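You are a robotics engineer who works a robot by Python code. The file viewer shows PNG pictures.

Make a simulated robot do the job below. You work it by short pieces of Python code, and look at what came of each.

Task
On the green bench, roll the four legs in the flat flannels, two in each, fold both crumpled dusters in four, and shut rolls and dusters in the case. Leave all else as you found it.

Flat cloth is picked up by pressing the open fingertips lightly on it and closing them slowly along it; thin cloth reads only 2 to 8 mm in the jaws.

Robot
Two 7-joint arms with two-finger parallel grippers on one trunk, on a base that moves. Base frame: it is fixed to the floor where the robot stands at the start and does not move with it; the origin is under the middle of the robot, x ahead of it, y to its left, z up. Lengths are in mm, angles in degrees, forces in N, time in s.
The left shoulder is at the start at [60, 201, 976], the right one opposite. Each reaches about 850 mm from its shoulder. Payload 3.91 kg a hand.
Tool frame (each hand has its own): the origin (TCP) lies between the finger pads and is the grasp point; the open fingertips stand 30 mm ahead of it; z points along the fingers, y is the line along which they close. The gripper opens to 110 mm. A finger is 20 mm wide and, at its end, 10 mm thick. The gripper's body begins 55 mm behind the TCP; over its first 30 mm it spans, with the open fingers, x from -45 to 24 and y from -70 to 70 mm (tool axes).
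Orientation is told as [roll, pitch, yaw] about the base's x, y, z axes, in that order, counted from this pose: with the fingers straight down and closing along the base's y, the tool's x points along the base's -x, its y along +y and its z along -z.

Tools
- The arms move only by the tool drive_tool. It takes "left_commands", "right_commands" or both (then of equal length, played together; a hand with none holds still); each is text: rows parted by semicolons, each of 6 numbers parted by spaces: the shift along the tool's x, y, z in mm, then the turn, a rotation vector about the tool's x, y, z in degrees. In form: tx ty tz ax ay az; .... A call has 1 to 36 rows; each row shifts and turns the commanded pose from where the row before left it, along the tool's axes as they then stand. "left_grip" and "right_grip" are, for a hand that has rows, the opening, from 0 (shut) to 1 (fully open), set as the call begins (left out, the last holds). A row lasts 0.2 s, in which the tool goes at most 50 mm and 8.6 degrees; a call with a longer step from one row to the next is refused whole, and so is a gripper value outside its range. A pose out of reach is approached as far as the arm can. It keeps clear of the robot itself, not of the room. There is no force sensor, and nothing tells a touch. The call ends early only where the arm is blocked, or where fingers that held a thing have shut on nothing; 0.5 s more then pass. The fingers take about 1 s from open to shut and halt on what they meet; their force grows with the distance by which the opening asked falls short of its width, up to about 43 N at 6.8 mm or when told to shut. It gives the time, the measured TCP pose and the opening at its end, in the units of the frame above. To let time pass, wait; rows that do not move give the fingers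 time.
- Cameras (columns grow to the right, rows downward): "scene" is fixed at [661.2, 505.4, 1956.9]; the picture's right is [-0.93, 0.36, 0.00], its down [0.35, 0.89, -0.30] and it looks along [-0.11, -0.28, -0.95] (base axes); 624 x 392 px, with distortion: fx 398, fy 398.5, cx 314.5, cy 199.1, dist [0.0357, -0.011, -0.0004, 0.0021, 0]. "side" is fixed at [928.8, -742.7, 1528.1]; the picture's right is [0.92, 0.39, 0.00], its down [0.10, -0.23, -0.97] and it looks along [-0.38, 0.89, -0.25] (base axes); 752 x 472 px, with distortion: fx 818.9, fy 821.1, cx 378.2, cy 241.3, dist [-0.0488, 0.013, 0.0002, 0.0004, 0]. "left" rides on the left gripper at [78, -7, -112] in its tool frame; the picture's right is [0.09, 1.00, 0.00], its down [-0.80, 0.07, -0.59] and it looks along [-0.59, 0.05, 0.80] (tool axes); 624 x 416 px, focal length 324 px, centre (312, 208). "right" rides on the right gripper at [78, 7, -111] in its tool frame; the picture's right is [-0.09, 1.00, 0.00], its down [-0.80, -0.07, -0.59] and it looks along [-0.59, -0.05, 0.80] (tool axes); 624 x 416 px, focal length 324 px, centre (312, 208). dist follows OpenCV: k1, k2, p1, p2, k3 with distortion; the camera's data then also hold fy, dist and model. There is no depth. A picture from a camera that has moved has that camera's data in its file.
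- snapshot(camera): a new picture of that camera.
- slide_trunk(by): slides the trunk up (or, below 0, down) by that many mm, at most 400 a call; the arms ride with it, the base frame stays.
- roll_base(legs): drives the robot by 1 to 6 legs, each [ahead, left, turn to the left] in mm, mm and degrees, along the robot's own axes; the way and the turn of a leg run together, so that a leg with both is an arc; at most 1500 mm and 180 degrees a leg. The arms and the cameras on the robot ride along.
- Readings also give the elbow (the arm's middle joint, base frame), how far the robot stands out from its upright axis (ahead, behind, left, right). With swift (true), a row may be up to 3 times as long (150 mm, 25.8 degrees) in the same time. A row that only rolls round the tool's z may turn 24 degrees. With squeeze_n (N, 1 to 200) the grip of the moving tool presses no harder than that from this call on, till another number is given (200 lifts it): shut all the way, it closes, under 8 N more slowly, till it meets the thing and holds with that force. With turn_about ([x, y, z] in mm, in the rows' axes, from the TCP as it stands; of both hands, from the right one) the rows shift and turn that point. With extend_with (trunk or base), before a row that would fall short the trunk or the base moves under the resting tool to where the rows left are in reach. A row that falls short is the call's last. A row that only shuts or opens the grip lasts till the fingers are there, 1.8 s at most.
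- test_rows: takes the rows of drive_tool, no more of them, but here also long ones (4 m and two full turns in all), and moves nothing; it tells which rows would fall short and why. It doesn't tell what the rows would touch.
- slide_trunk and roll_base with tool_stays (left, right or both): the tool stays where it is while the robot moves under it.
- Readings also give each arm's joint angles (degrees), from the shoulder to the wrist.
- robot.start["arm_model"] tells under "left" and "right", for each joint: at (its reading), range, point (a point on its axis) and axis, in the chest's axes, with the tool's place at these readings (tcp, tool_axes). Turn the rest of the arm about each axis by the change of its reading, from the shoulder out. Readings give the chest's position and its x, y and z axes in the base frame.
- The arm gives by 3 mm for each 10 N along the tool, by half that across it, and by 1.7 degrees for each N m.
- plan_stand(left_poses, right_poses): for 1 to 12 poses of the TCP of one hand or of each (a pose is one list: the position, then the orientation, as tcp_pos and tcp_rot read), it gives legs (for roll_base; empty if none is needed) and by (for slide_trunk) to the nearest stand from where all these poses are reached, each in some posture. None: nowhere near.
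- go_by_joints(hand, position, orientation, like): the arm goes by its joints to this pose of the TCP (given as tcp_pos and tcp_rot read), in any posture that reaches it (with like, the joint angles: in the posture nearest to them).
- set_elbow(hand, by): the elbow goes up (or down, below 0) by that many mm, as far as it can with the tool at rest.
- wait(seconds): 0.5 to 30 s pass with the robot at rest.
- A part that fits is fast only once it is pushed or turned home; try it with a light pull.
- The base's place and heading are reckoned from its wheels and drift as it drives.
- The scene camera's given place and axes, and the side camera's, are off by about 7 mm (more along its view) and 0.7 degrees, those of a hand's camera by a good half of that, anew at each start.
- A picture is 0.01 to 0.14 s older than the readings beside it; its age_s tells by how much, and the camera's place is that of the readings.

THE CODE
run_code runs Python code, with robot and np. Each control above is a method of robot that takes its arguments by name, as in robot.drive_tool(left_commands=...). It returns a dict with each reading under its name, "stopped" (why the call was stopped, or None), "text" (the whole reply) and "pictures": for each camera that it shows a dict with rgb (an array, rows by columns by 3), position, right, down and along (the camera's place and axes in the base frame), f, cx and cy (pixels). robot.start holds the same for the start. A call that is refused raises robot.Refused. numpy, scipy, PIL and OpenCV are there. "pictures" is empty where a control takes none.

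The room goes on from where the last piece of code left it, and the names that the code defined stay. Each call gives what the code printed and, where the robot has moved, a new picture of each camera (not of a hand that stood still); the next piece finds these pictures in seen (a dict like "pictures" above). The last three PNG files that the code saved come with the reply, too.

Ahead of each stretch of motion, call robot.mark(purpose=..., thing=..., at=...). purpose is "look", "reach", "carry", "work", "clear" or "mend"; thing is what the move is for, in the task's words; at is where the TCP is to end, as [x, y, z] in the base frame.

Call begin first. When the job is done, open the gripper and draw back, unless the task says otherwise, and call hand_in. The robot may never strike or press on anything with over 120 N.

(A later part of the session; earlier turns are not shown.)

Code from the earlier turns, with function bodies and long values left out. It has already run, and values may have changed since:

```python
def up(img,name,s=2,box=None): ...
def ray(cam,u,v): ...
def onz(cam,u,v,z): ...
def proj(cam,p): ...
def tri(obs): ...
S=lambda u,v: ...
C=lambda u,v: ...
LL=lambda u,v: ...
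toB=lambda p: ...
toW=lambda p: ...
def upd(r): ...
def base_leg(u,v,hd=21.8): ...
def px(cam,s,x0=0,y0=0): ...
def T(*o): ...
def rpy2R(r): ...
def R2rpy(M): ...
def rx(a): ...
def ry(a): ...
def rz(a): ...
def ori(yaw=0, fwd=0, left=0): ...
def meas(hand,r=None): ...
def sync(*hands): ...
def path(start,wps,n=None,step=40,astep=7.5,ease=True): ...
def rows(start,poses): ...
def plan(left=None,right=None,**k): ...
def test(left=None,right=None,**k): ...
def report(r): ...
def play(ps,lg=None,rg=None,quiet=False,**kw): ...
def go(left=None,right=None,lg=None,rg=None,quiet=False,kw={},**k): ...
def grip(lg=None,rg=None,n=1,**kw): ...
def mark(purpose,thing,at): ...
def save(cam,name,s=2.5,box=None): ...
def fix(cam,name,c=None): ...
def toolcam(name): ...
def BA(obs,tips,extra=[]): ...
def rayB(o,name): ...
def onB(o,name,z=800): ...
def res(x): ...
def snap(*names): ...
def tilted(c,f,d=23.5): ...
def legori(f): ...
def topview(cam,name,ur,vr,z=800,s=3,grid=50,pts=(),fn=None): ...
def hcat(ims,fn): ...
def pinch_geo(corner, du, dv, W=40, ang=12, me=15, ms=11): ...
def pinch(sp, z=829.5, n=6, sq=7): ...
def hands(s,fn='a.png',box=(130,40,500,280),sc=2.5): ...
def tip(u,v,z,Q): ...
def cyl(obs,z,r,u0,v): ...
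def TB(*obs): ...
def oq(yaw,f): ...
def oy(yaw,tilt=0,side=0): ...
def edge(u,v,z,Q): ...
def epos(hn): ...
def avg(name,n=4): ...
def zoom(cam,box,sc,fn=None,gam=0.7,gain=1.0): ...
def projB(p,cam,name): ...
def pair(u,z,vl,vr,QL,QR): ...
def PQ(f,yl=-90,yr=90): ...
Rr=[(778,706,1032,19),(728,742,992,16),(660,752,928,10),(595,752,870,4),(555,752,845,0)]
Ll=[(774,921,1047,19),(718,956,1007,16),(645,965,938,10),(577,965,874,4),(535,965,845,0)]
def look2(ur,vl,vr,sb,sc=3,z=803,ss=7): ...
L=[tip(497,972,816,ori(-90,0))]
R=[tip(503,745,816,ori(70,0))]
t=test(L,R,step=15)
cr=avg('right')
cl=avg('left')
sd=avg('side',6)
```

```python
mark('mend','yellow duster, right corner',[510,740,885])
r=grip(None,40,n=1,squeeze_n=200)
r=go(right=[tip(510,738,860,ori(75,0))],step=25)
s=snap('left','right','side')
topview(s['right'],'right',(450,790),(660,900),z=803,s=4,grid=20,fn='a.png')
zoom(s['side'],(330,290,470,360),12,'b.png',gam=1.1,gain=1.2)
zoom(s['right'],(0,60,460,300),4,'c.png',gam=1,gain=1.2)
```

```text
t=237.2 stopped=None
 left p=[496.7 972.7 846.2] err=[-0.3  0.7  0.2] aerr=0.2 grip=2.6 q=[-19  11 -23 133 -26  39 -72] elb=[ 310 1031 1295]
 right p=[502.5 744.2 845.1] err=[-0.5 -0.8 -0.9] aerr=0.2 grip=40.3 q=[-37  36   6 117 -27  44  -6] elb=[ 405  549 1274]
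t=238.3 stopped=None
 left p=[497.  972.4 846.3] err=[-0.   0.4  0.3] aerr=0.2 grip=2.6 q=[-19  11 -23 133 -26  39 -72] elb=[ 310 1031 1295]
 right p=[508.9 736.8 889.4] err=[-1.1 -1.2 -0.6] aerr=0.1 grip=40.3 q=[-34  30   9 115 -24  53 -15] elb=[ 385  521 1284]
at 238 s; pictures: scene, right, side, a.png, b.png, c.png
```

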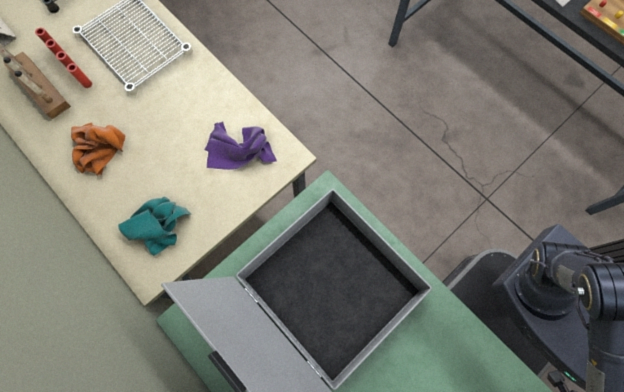

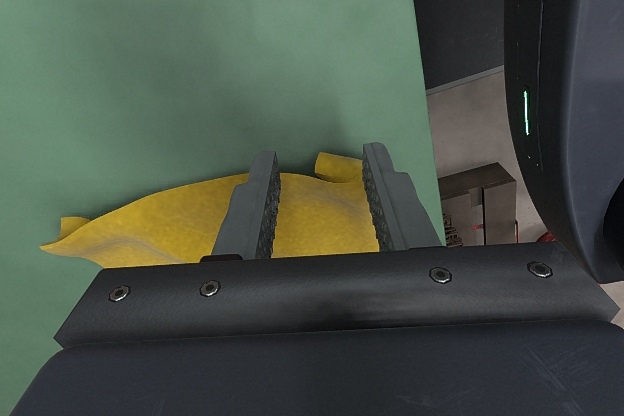

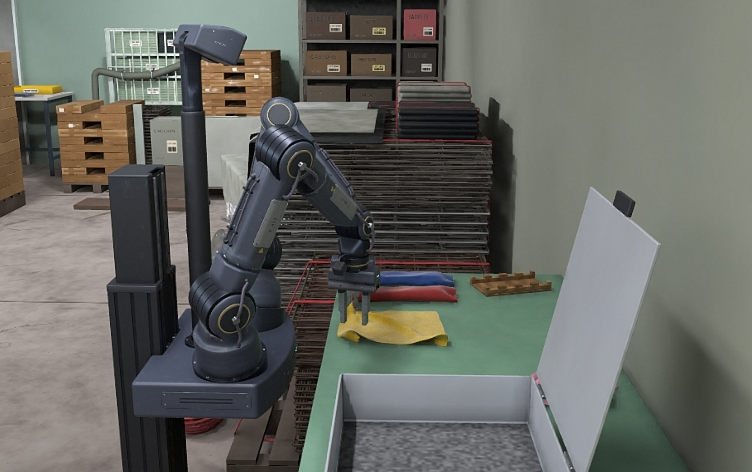

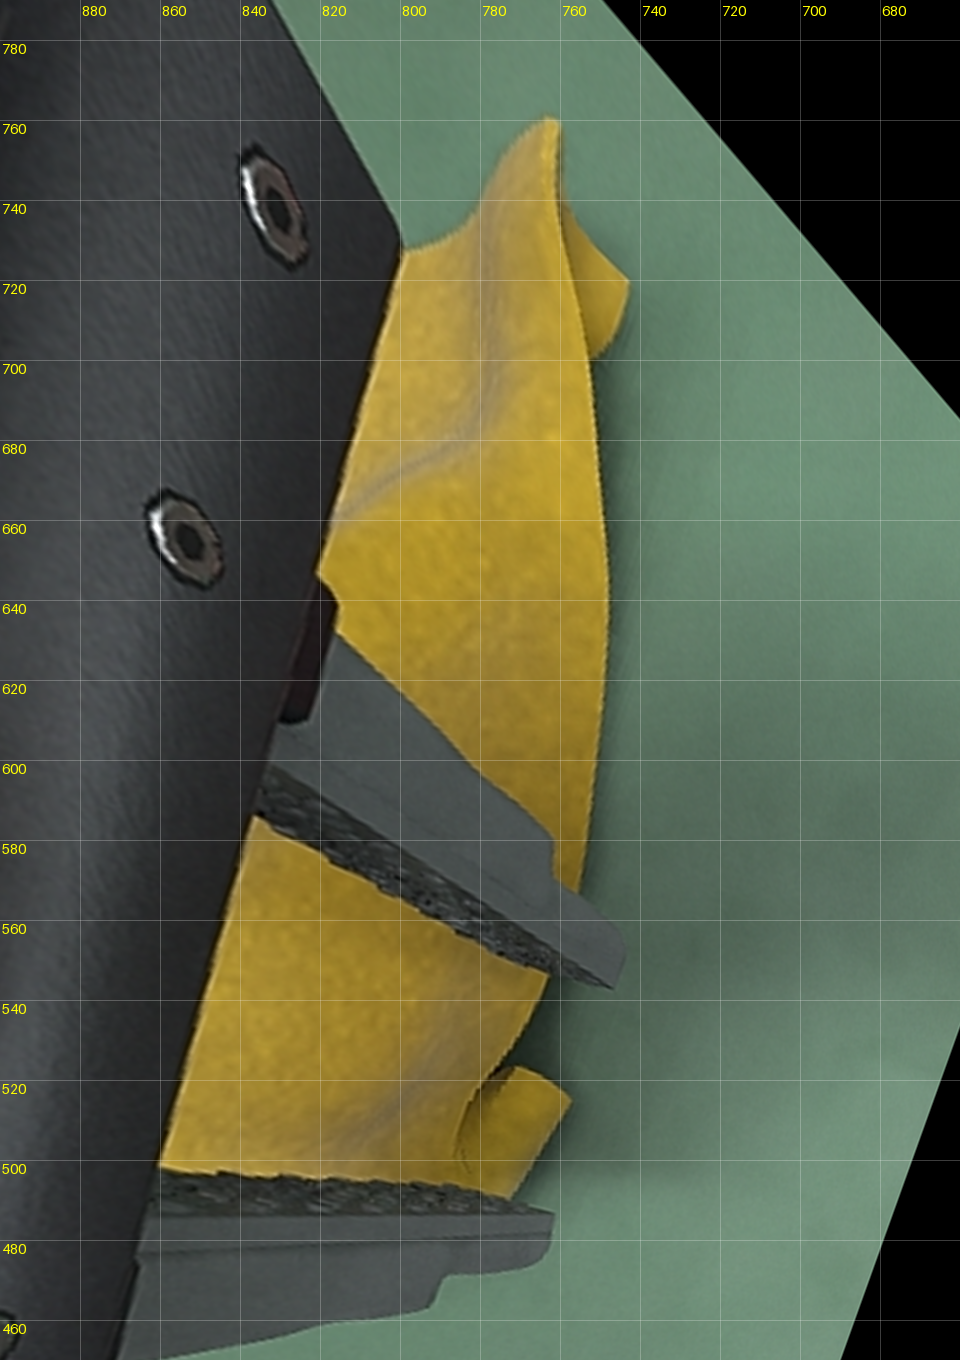

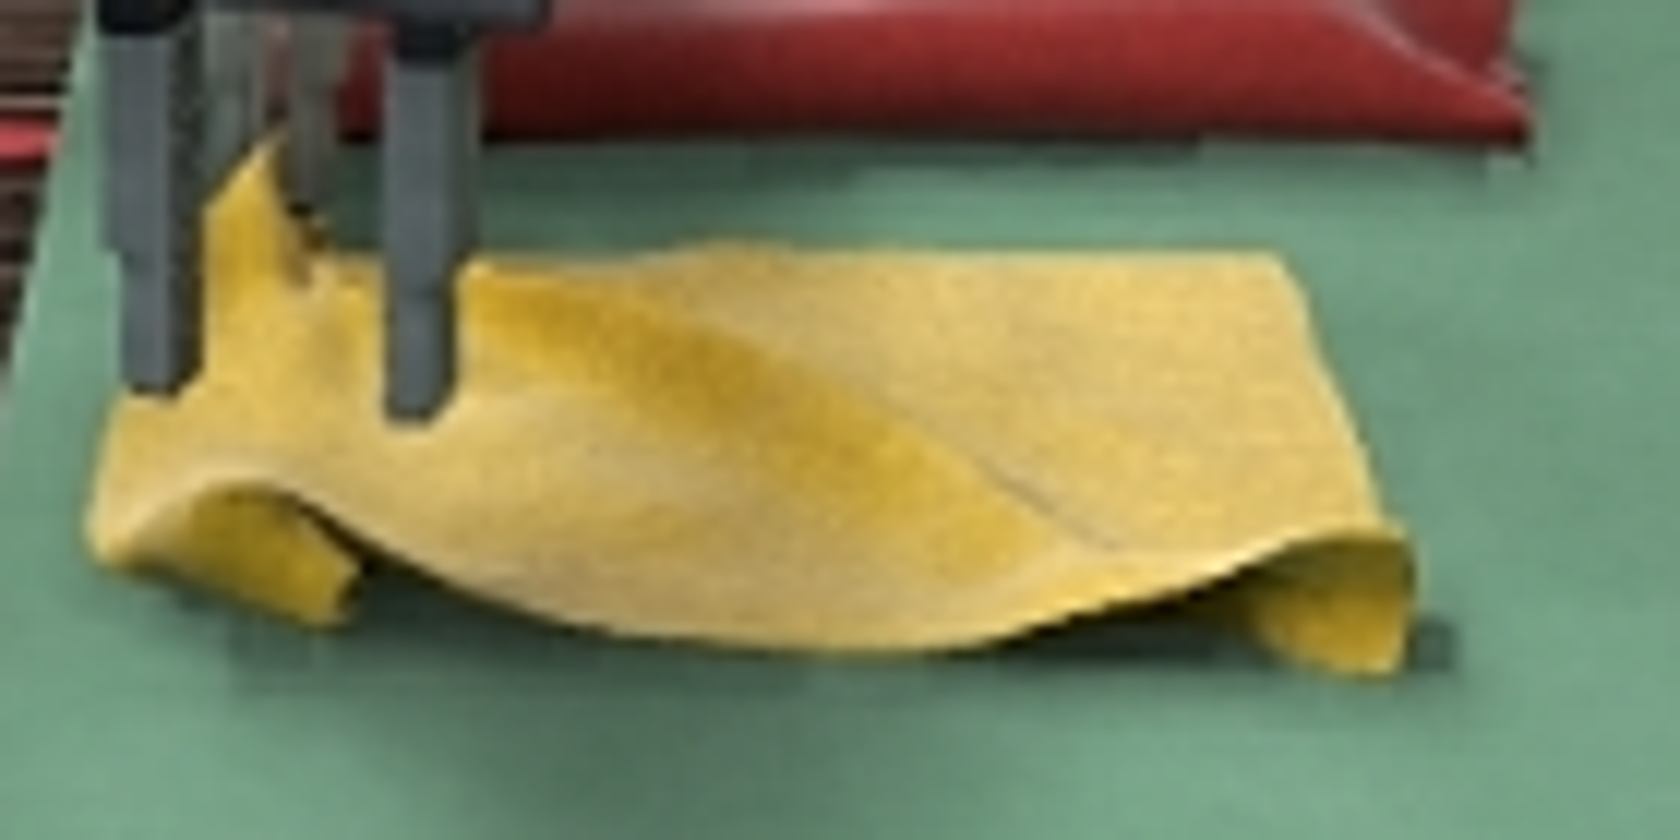

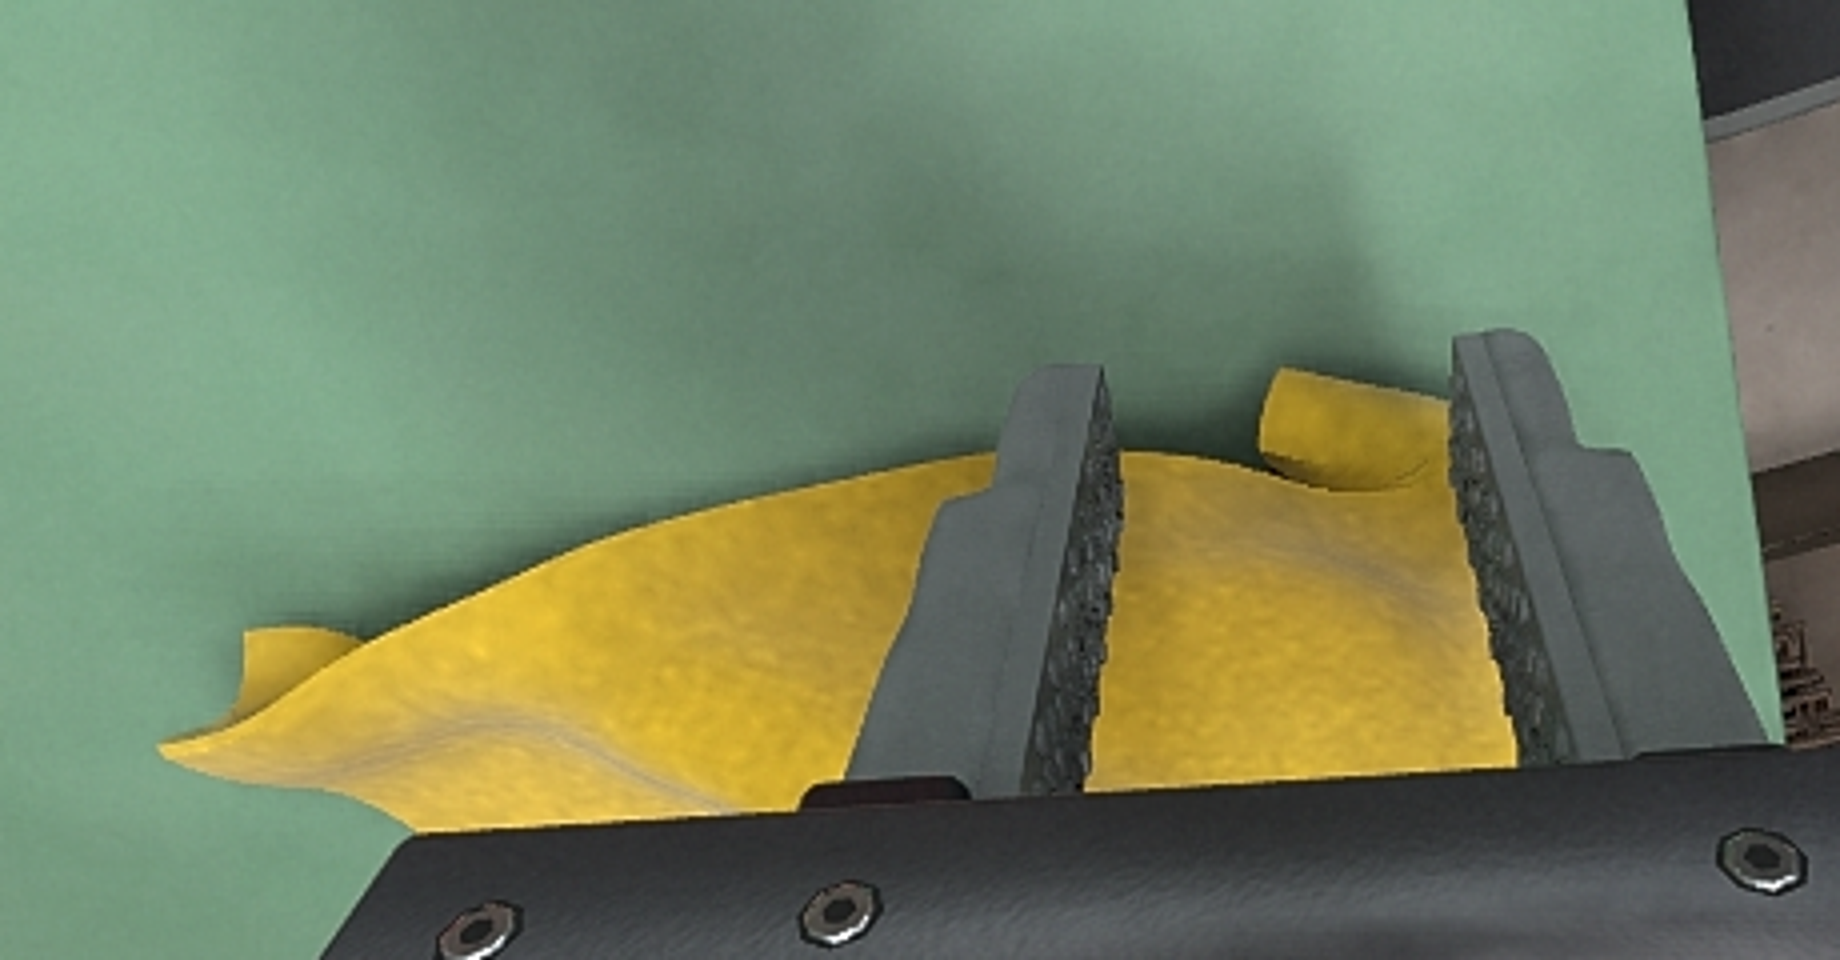

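```python
cr=avg('right');sd=avg('side',6)
a=px(cr,4,0,60);b=px(sd,12,330,290)
for n,p,q in [('tip',(1283,368),(335,624)),('b bend',(1260,440),(362,572)),('crest',(1370,490),(250,482)),('edge a',(1450,400),(215,585)),('far tip',(245,630),(1395,672)),('far crest',(158,748),(1405,530))]:
    print(n,TB(('right',a(*p)),('side',b(*q))))
zoom(cr,(270,120,420,240),10,'a.png',gam=1.2,gain=1.3)
zoom(sd,(330,315,375,350),30,'b.png',gam=1.1,gain=1.2)
```

```text
tip (array([516.3, 757.6, 803.2]), [1.7, 1.7])
b bend (array([522.1, 764.7, 811.4]), [0.9, 0.9])
crest (array([503. , 768.2, 829.4]), [2.0, 2.0])
edge a (array([491.9, 771.1, 806. ]), [1.9, 1.9])
far tip (array([724. , 744.2, 799.9]), [0.6, 0.6])
far crest (array([725.7, 748.5, 827.9]), [0.3, 0.3])
at 238 s; pictures: a.png, b.png
```

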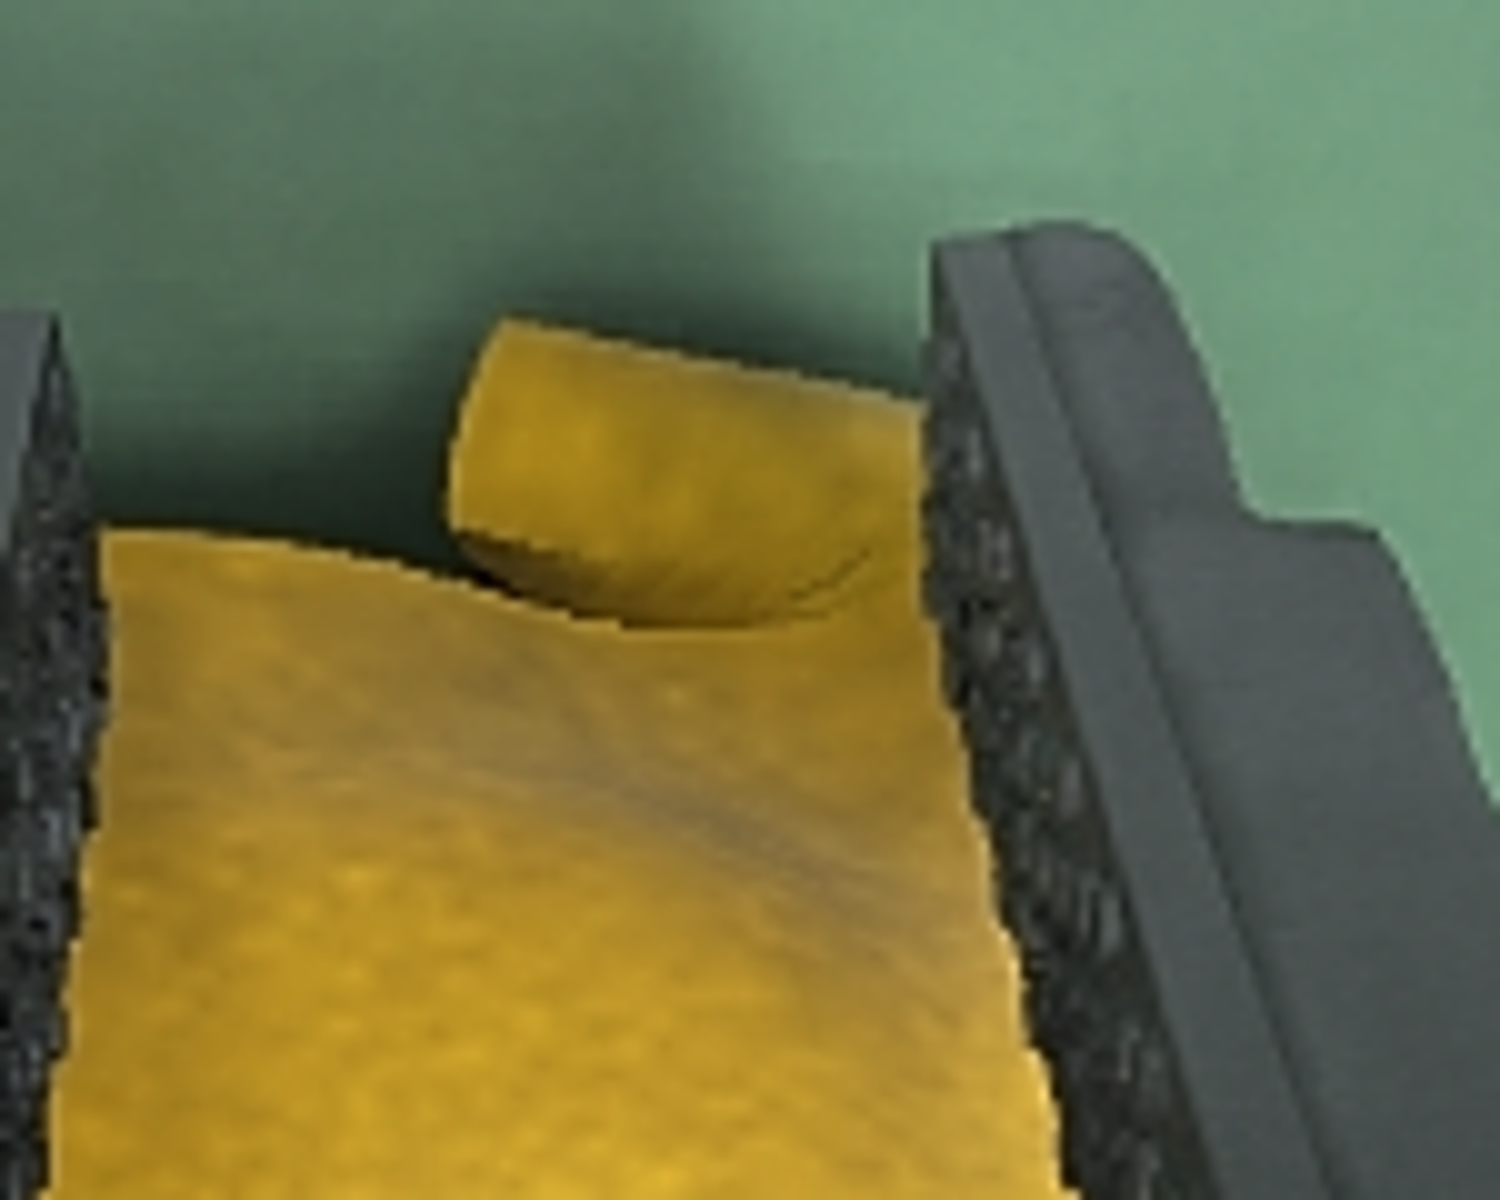

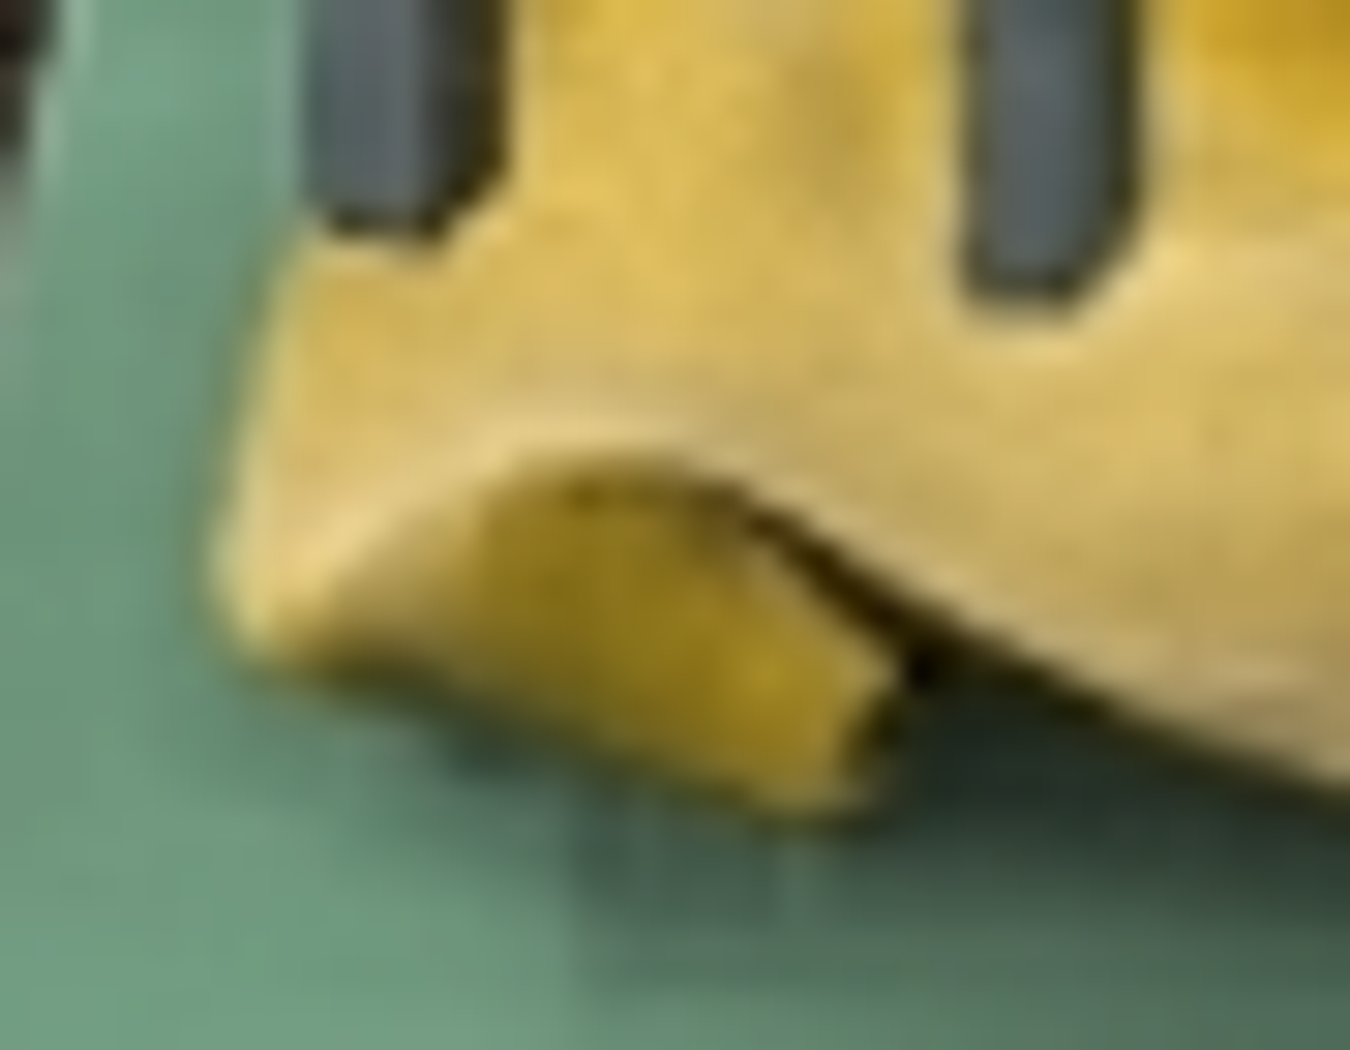

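```python
mark('mend','yellow duster, right corner',[484,708,831])
Q=oy(92,0)
r=go(right=[tip(513,748,835,oy(85,0)),tip(513,752,815,Q)],rg=0,step=12,quiet=True)
r=go(right=[tip(513,756,800.8,Q)],step=8)
s1=snap('right','side')
r=go(right=[tip(503,735,800.8,oy(75,0)),tip(484,712,800.8,oy(50,0))],step=10)
s=snap('left','right','side')
hcat([zoom(x['right'],(100,60,460,280),2.6,gam=1,gain=1.2) for x in (s1,s)],'a.png')
zoom(s['side'],(320,290,470,365),12,'b.png',gam=1.1,gain=1.2)
```

```text
t=240.5 stopped=None
 left p=[496.8 972.5 846.4] err=[-0.2  0.5  0.4] aerr=0.2 grip=2.6 q=[-19  11 -23 133 -26  39 -72] elb=[ 310 1031 1295]
 right p=[512.5 755.2 832.2] err=[-0.5 -0.8  1.4] aerr=0.2 grip=0.0 q=[-33  40  10 115 -32  44 -25] elb=[ 428  554 1261]
t=242.2 stopped=None
 left p=[497.  971.9 846.2] err=[-0.  -0.1  0.2] aerr=0.1 grip=2.9 q=[-19  11 -23 133 -26  39 -72] elb=[ 310 1031 1295]
 right p=[484.4 712.4 831.9] err=[0.4 0.4 1.1] aerr=0.6 grip=0.0 q=[-40  32  -1 125 -25  37  10] elb=[ 387  544 1283]
at 242 s; pictures: scene, right, side, a.png, b.png
```

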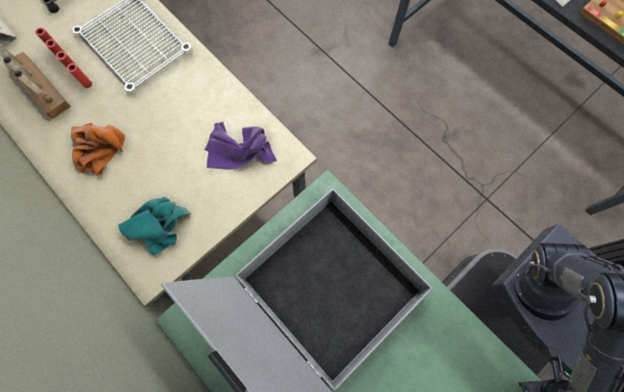

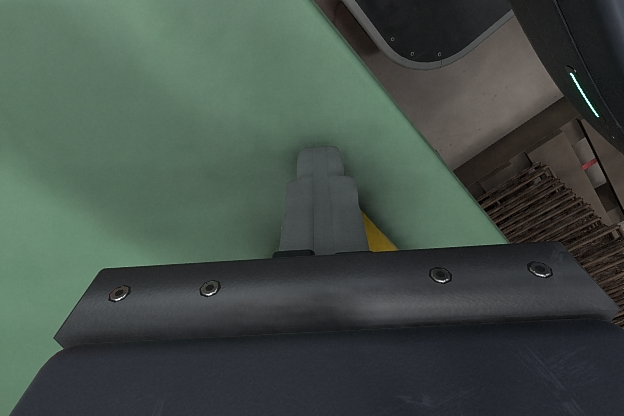

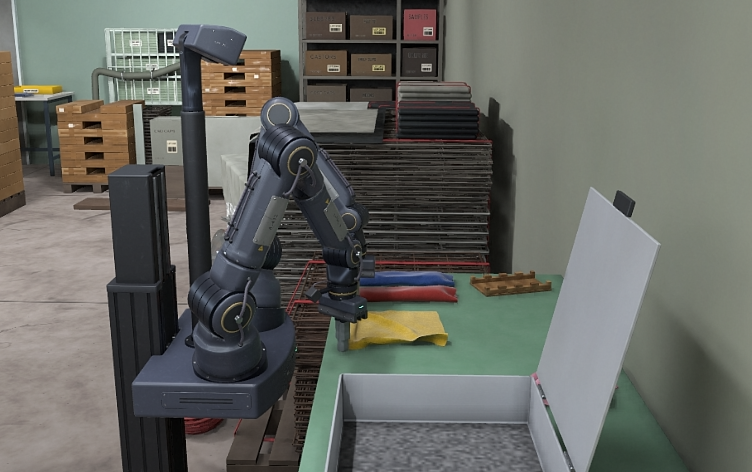

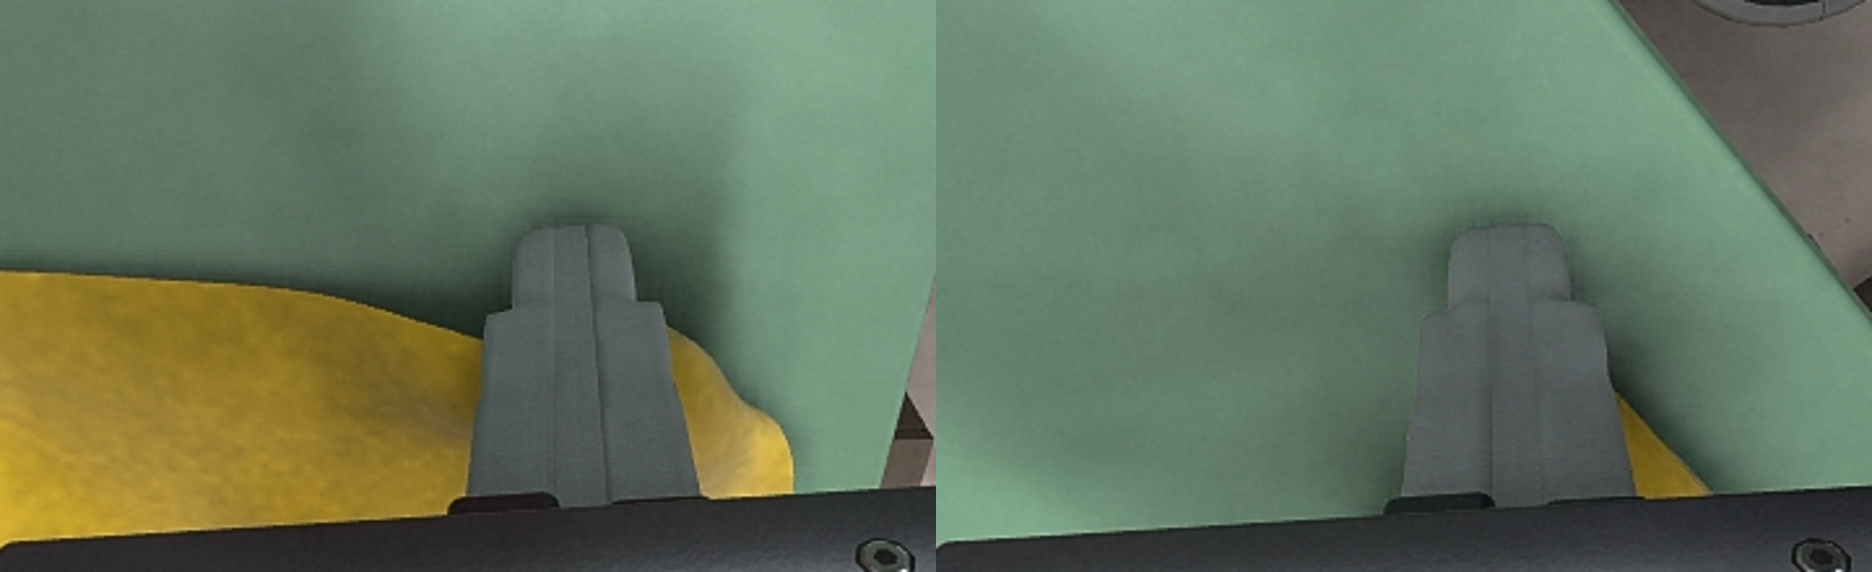

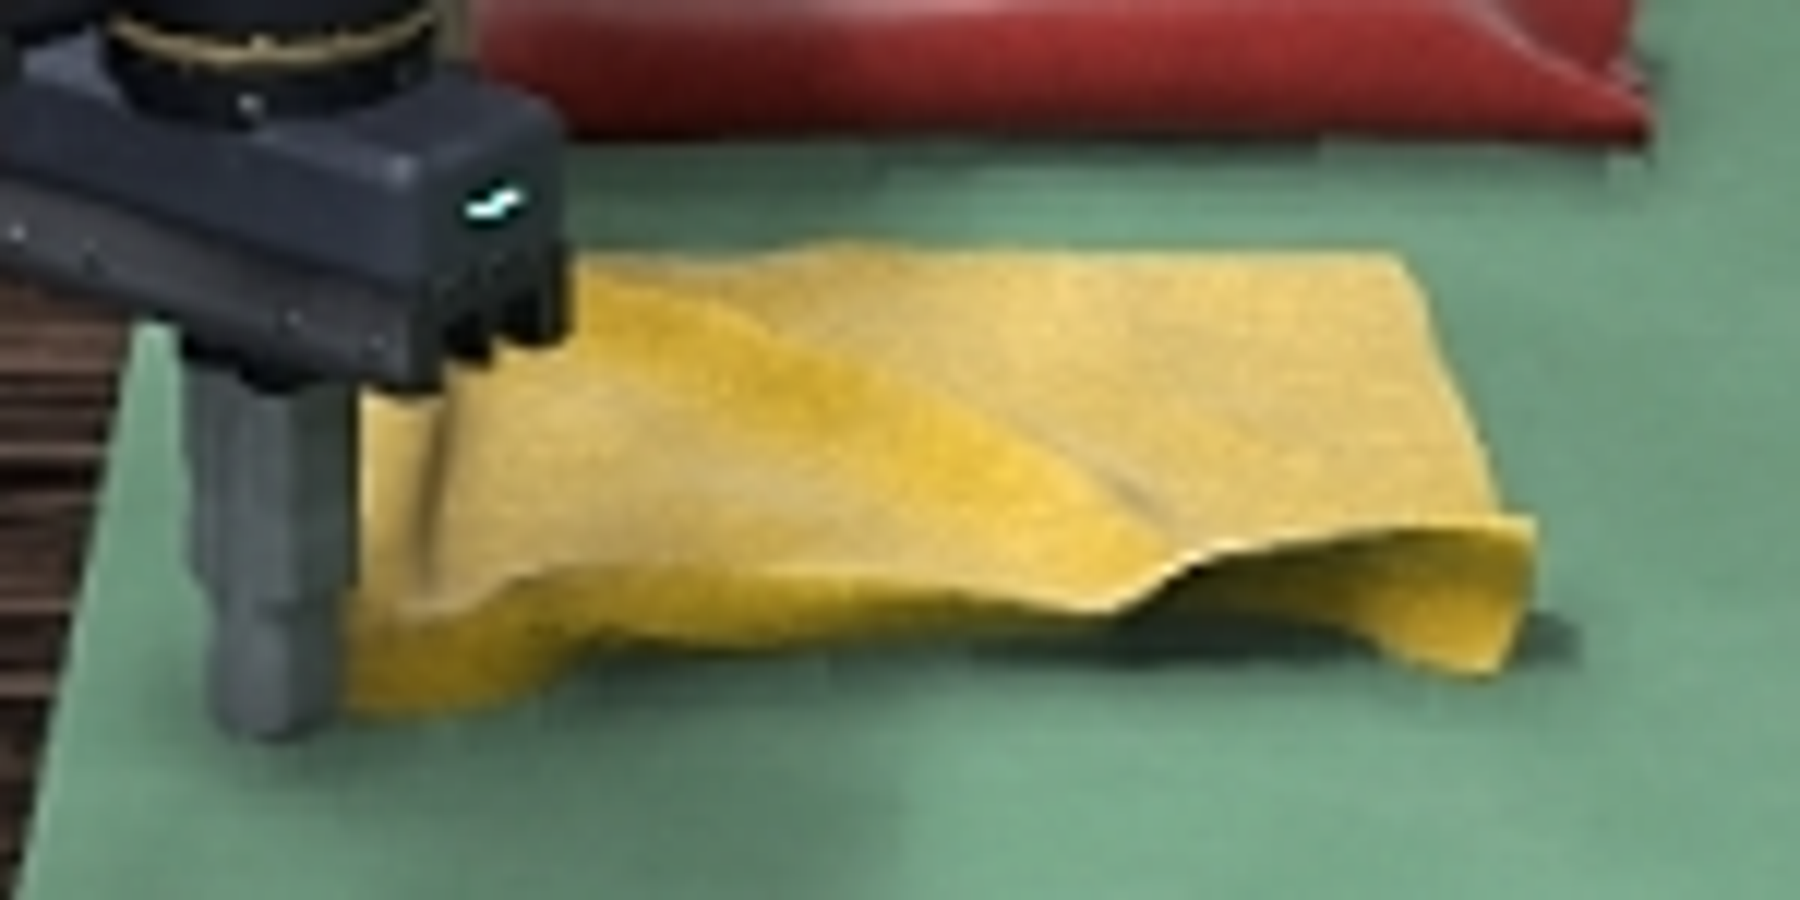

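```python
mark('reach','yellow duster, right corner',[498,730,831])
r=go(right=[tip(484,712,812,oy(50,0))],n=1,quiet=True)
r=go(right=[tip(492,722,836,oy(50,0))],rg=38,step=15)
s=snap('right','side')
topview(s['right'],'right',(450,650),(660,860),z=803,s=5,grid=20,fn='a.png')
zoom(s['side'],(320,290,470,365),12,'b.png',gam=1.1,gain=1.2)
```

```text
t=243.8 stopped=None
 left p=[496.9 972.5 846.3] err=[-0.1  0.5  0.3] aerr=0.2 grip=2.6 q=[-19  11 -23 133 -26  39 -72] elb=[ 310 1031 1295]
 right p=[491.7 720.9 865.2] err=[-0.3 -1.1 -0.8] aerr=0.2 grip=38.1 q=[-40  29   1 121 -22  46   8] elb=[ 373  531 1289]
at 244 s; pictures: scene, right, side, a.png, b.png
```

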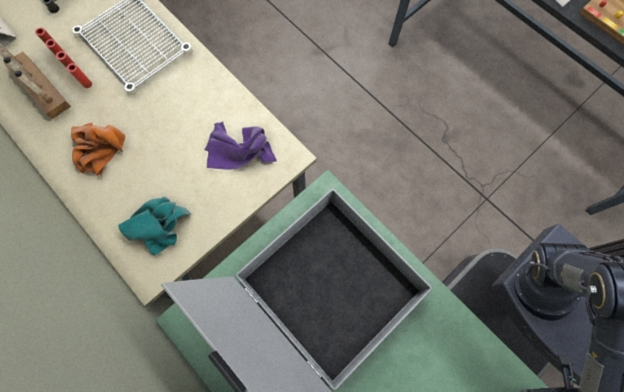

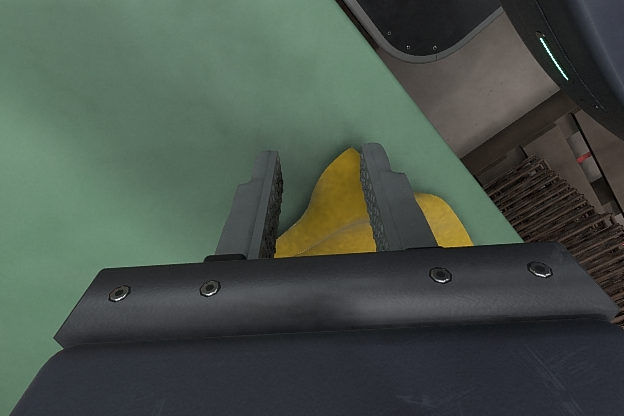

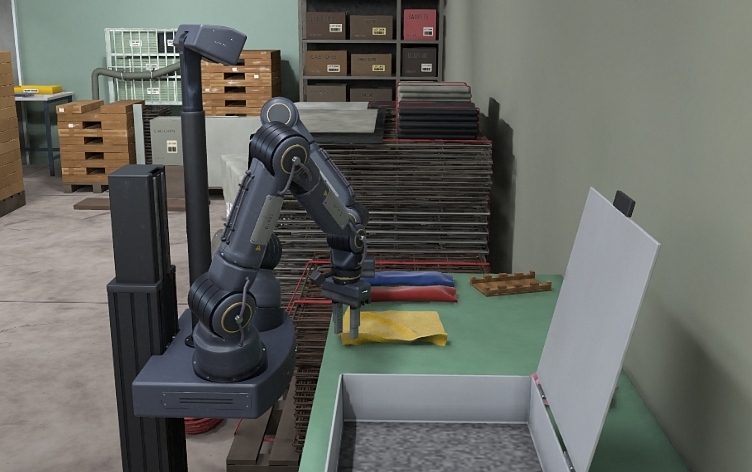

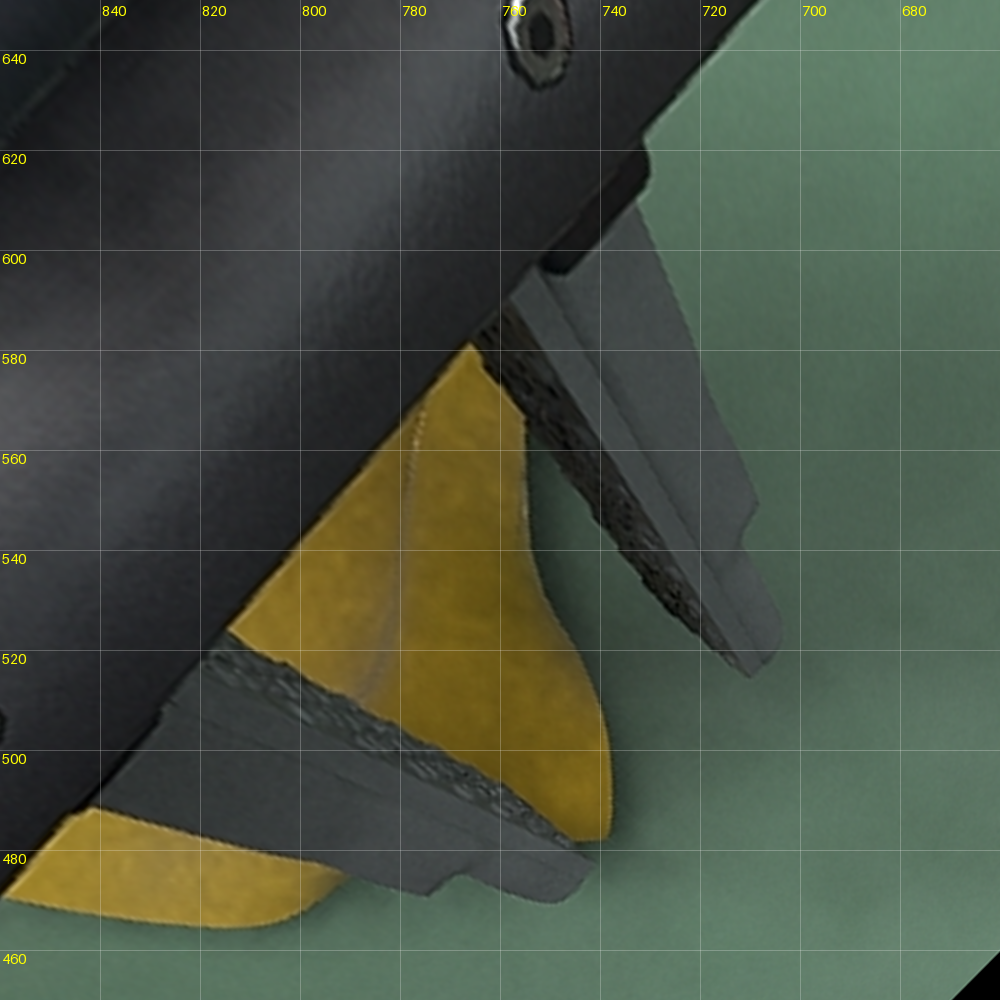

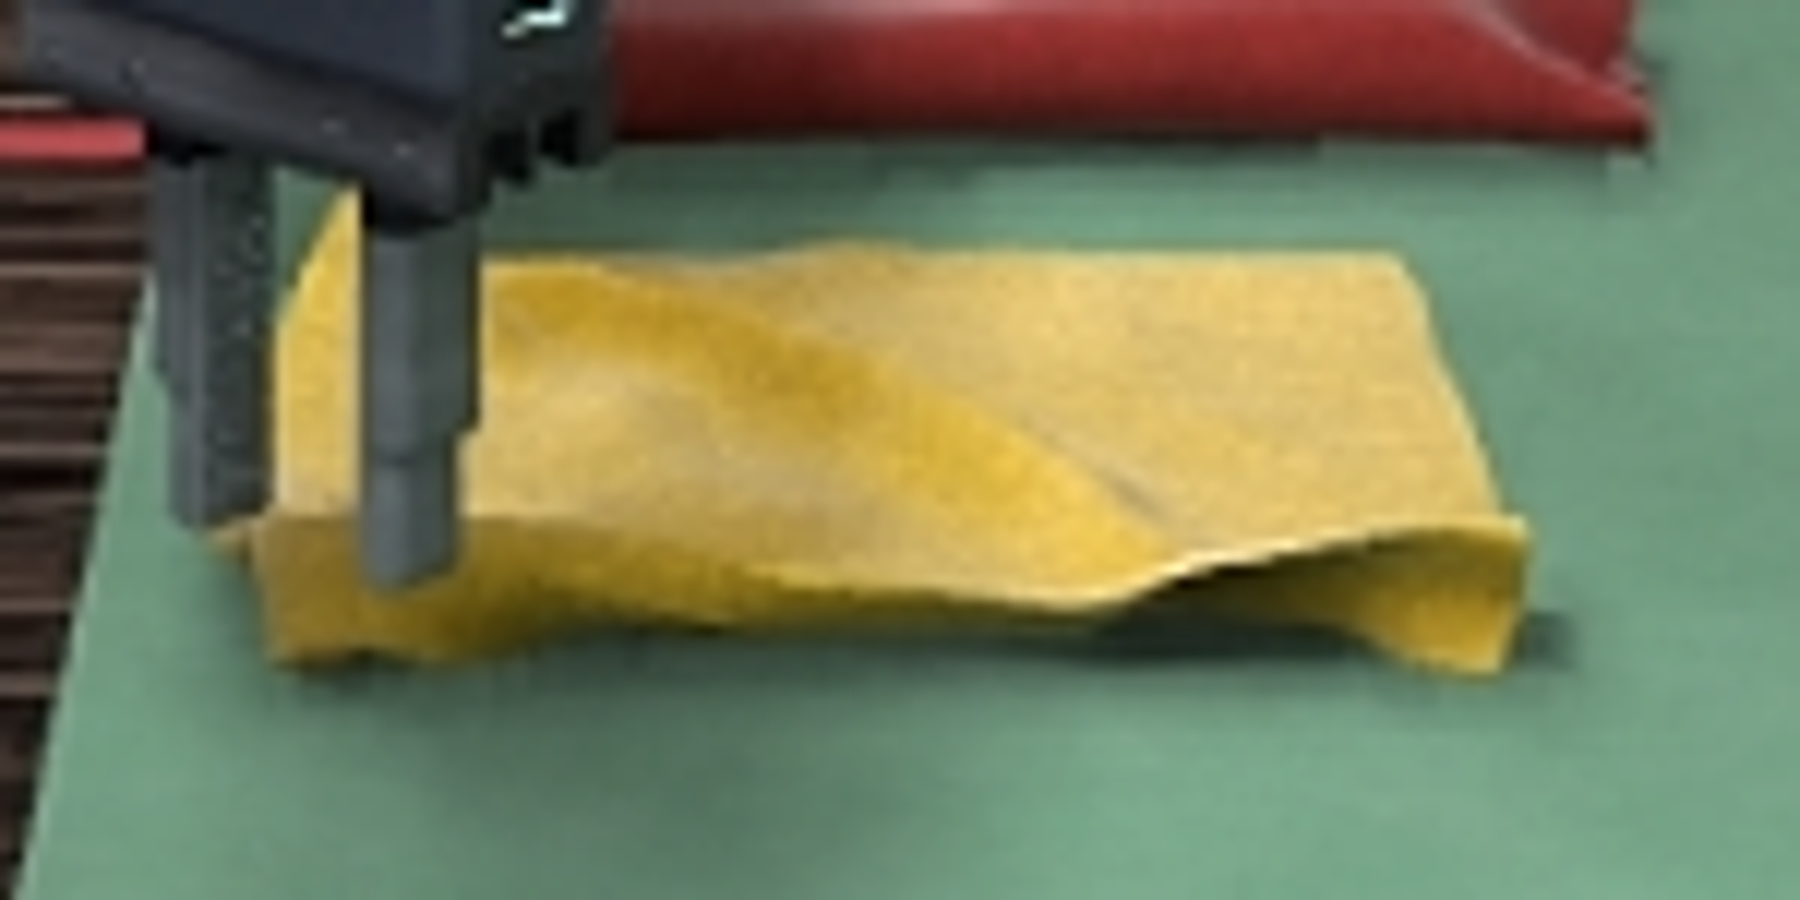

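```python
Q=oy(55,0)
mark('reach','yellow duster, right corner',[494,746,831])
r=go(right=[tip(493,742,822,Q),tip(494,746,801.2,Q)],rg=45,step=14)
s1=snap('right')
r=grip(None,0,n=1,squeeze_n=18)
s=snap('right','side')
hcat([zoom(x['right'],(160,80,480,280),3,gam=1,gain=1.2) for x in (s1,s)],'a.png')
zoom(s['side'],(320,290,470,365),12,'b.png',gam=1.1,gain=1.2)
```

```text
t=245.1 stopped=None
 left p=[496.8 972.6 846.5] err=[-0.2  0.6  0.5] aerr=0.1 grip=2.6 q=[-19  11 -23 133 -26  39 -72] elb=[ 310 1031 1295]
 right p=[493.4 745.8 832.1] err=[-0.6 -0.2  0.9] aerr=0.2 grip=45.1 q=[-41  37   1 119 -24  40   8] elb=[ 400  566 1276]
t=247.9 stopped=None
 left p=[496.9 972.4 846.3] err=[-0.1  0.4  0.3] aerr=0.1 grip=2.6 q=[-19  11 -23 133 -26  39 -72] elb=[ 310 1031 1295]
 right p=[493.6 745.9 832.1] err=[-0.4 -0.1  0.9] aerr=0.5 grip=3.2 q=[-41  37   1 119 -25  40   8] elb=[ 399  565 1276]
at 248 s; pictures: scene, right, side, a.png, b.png
```

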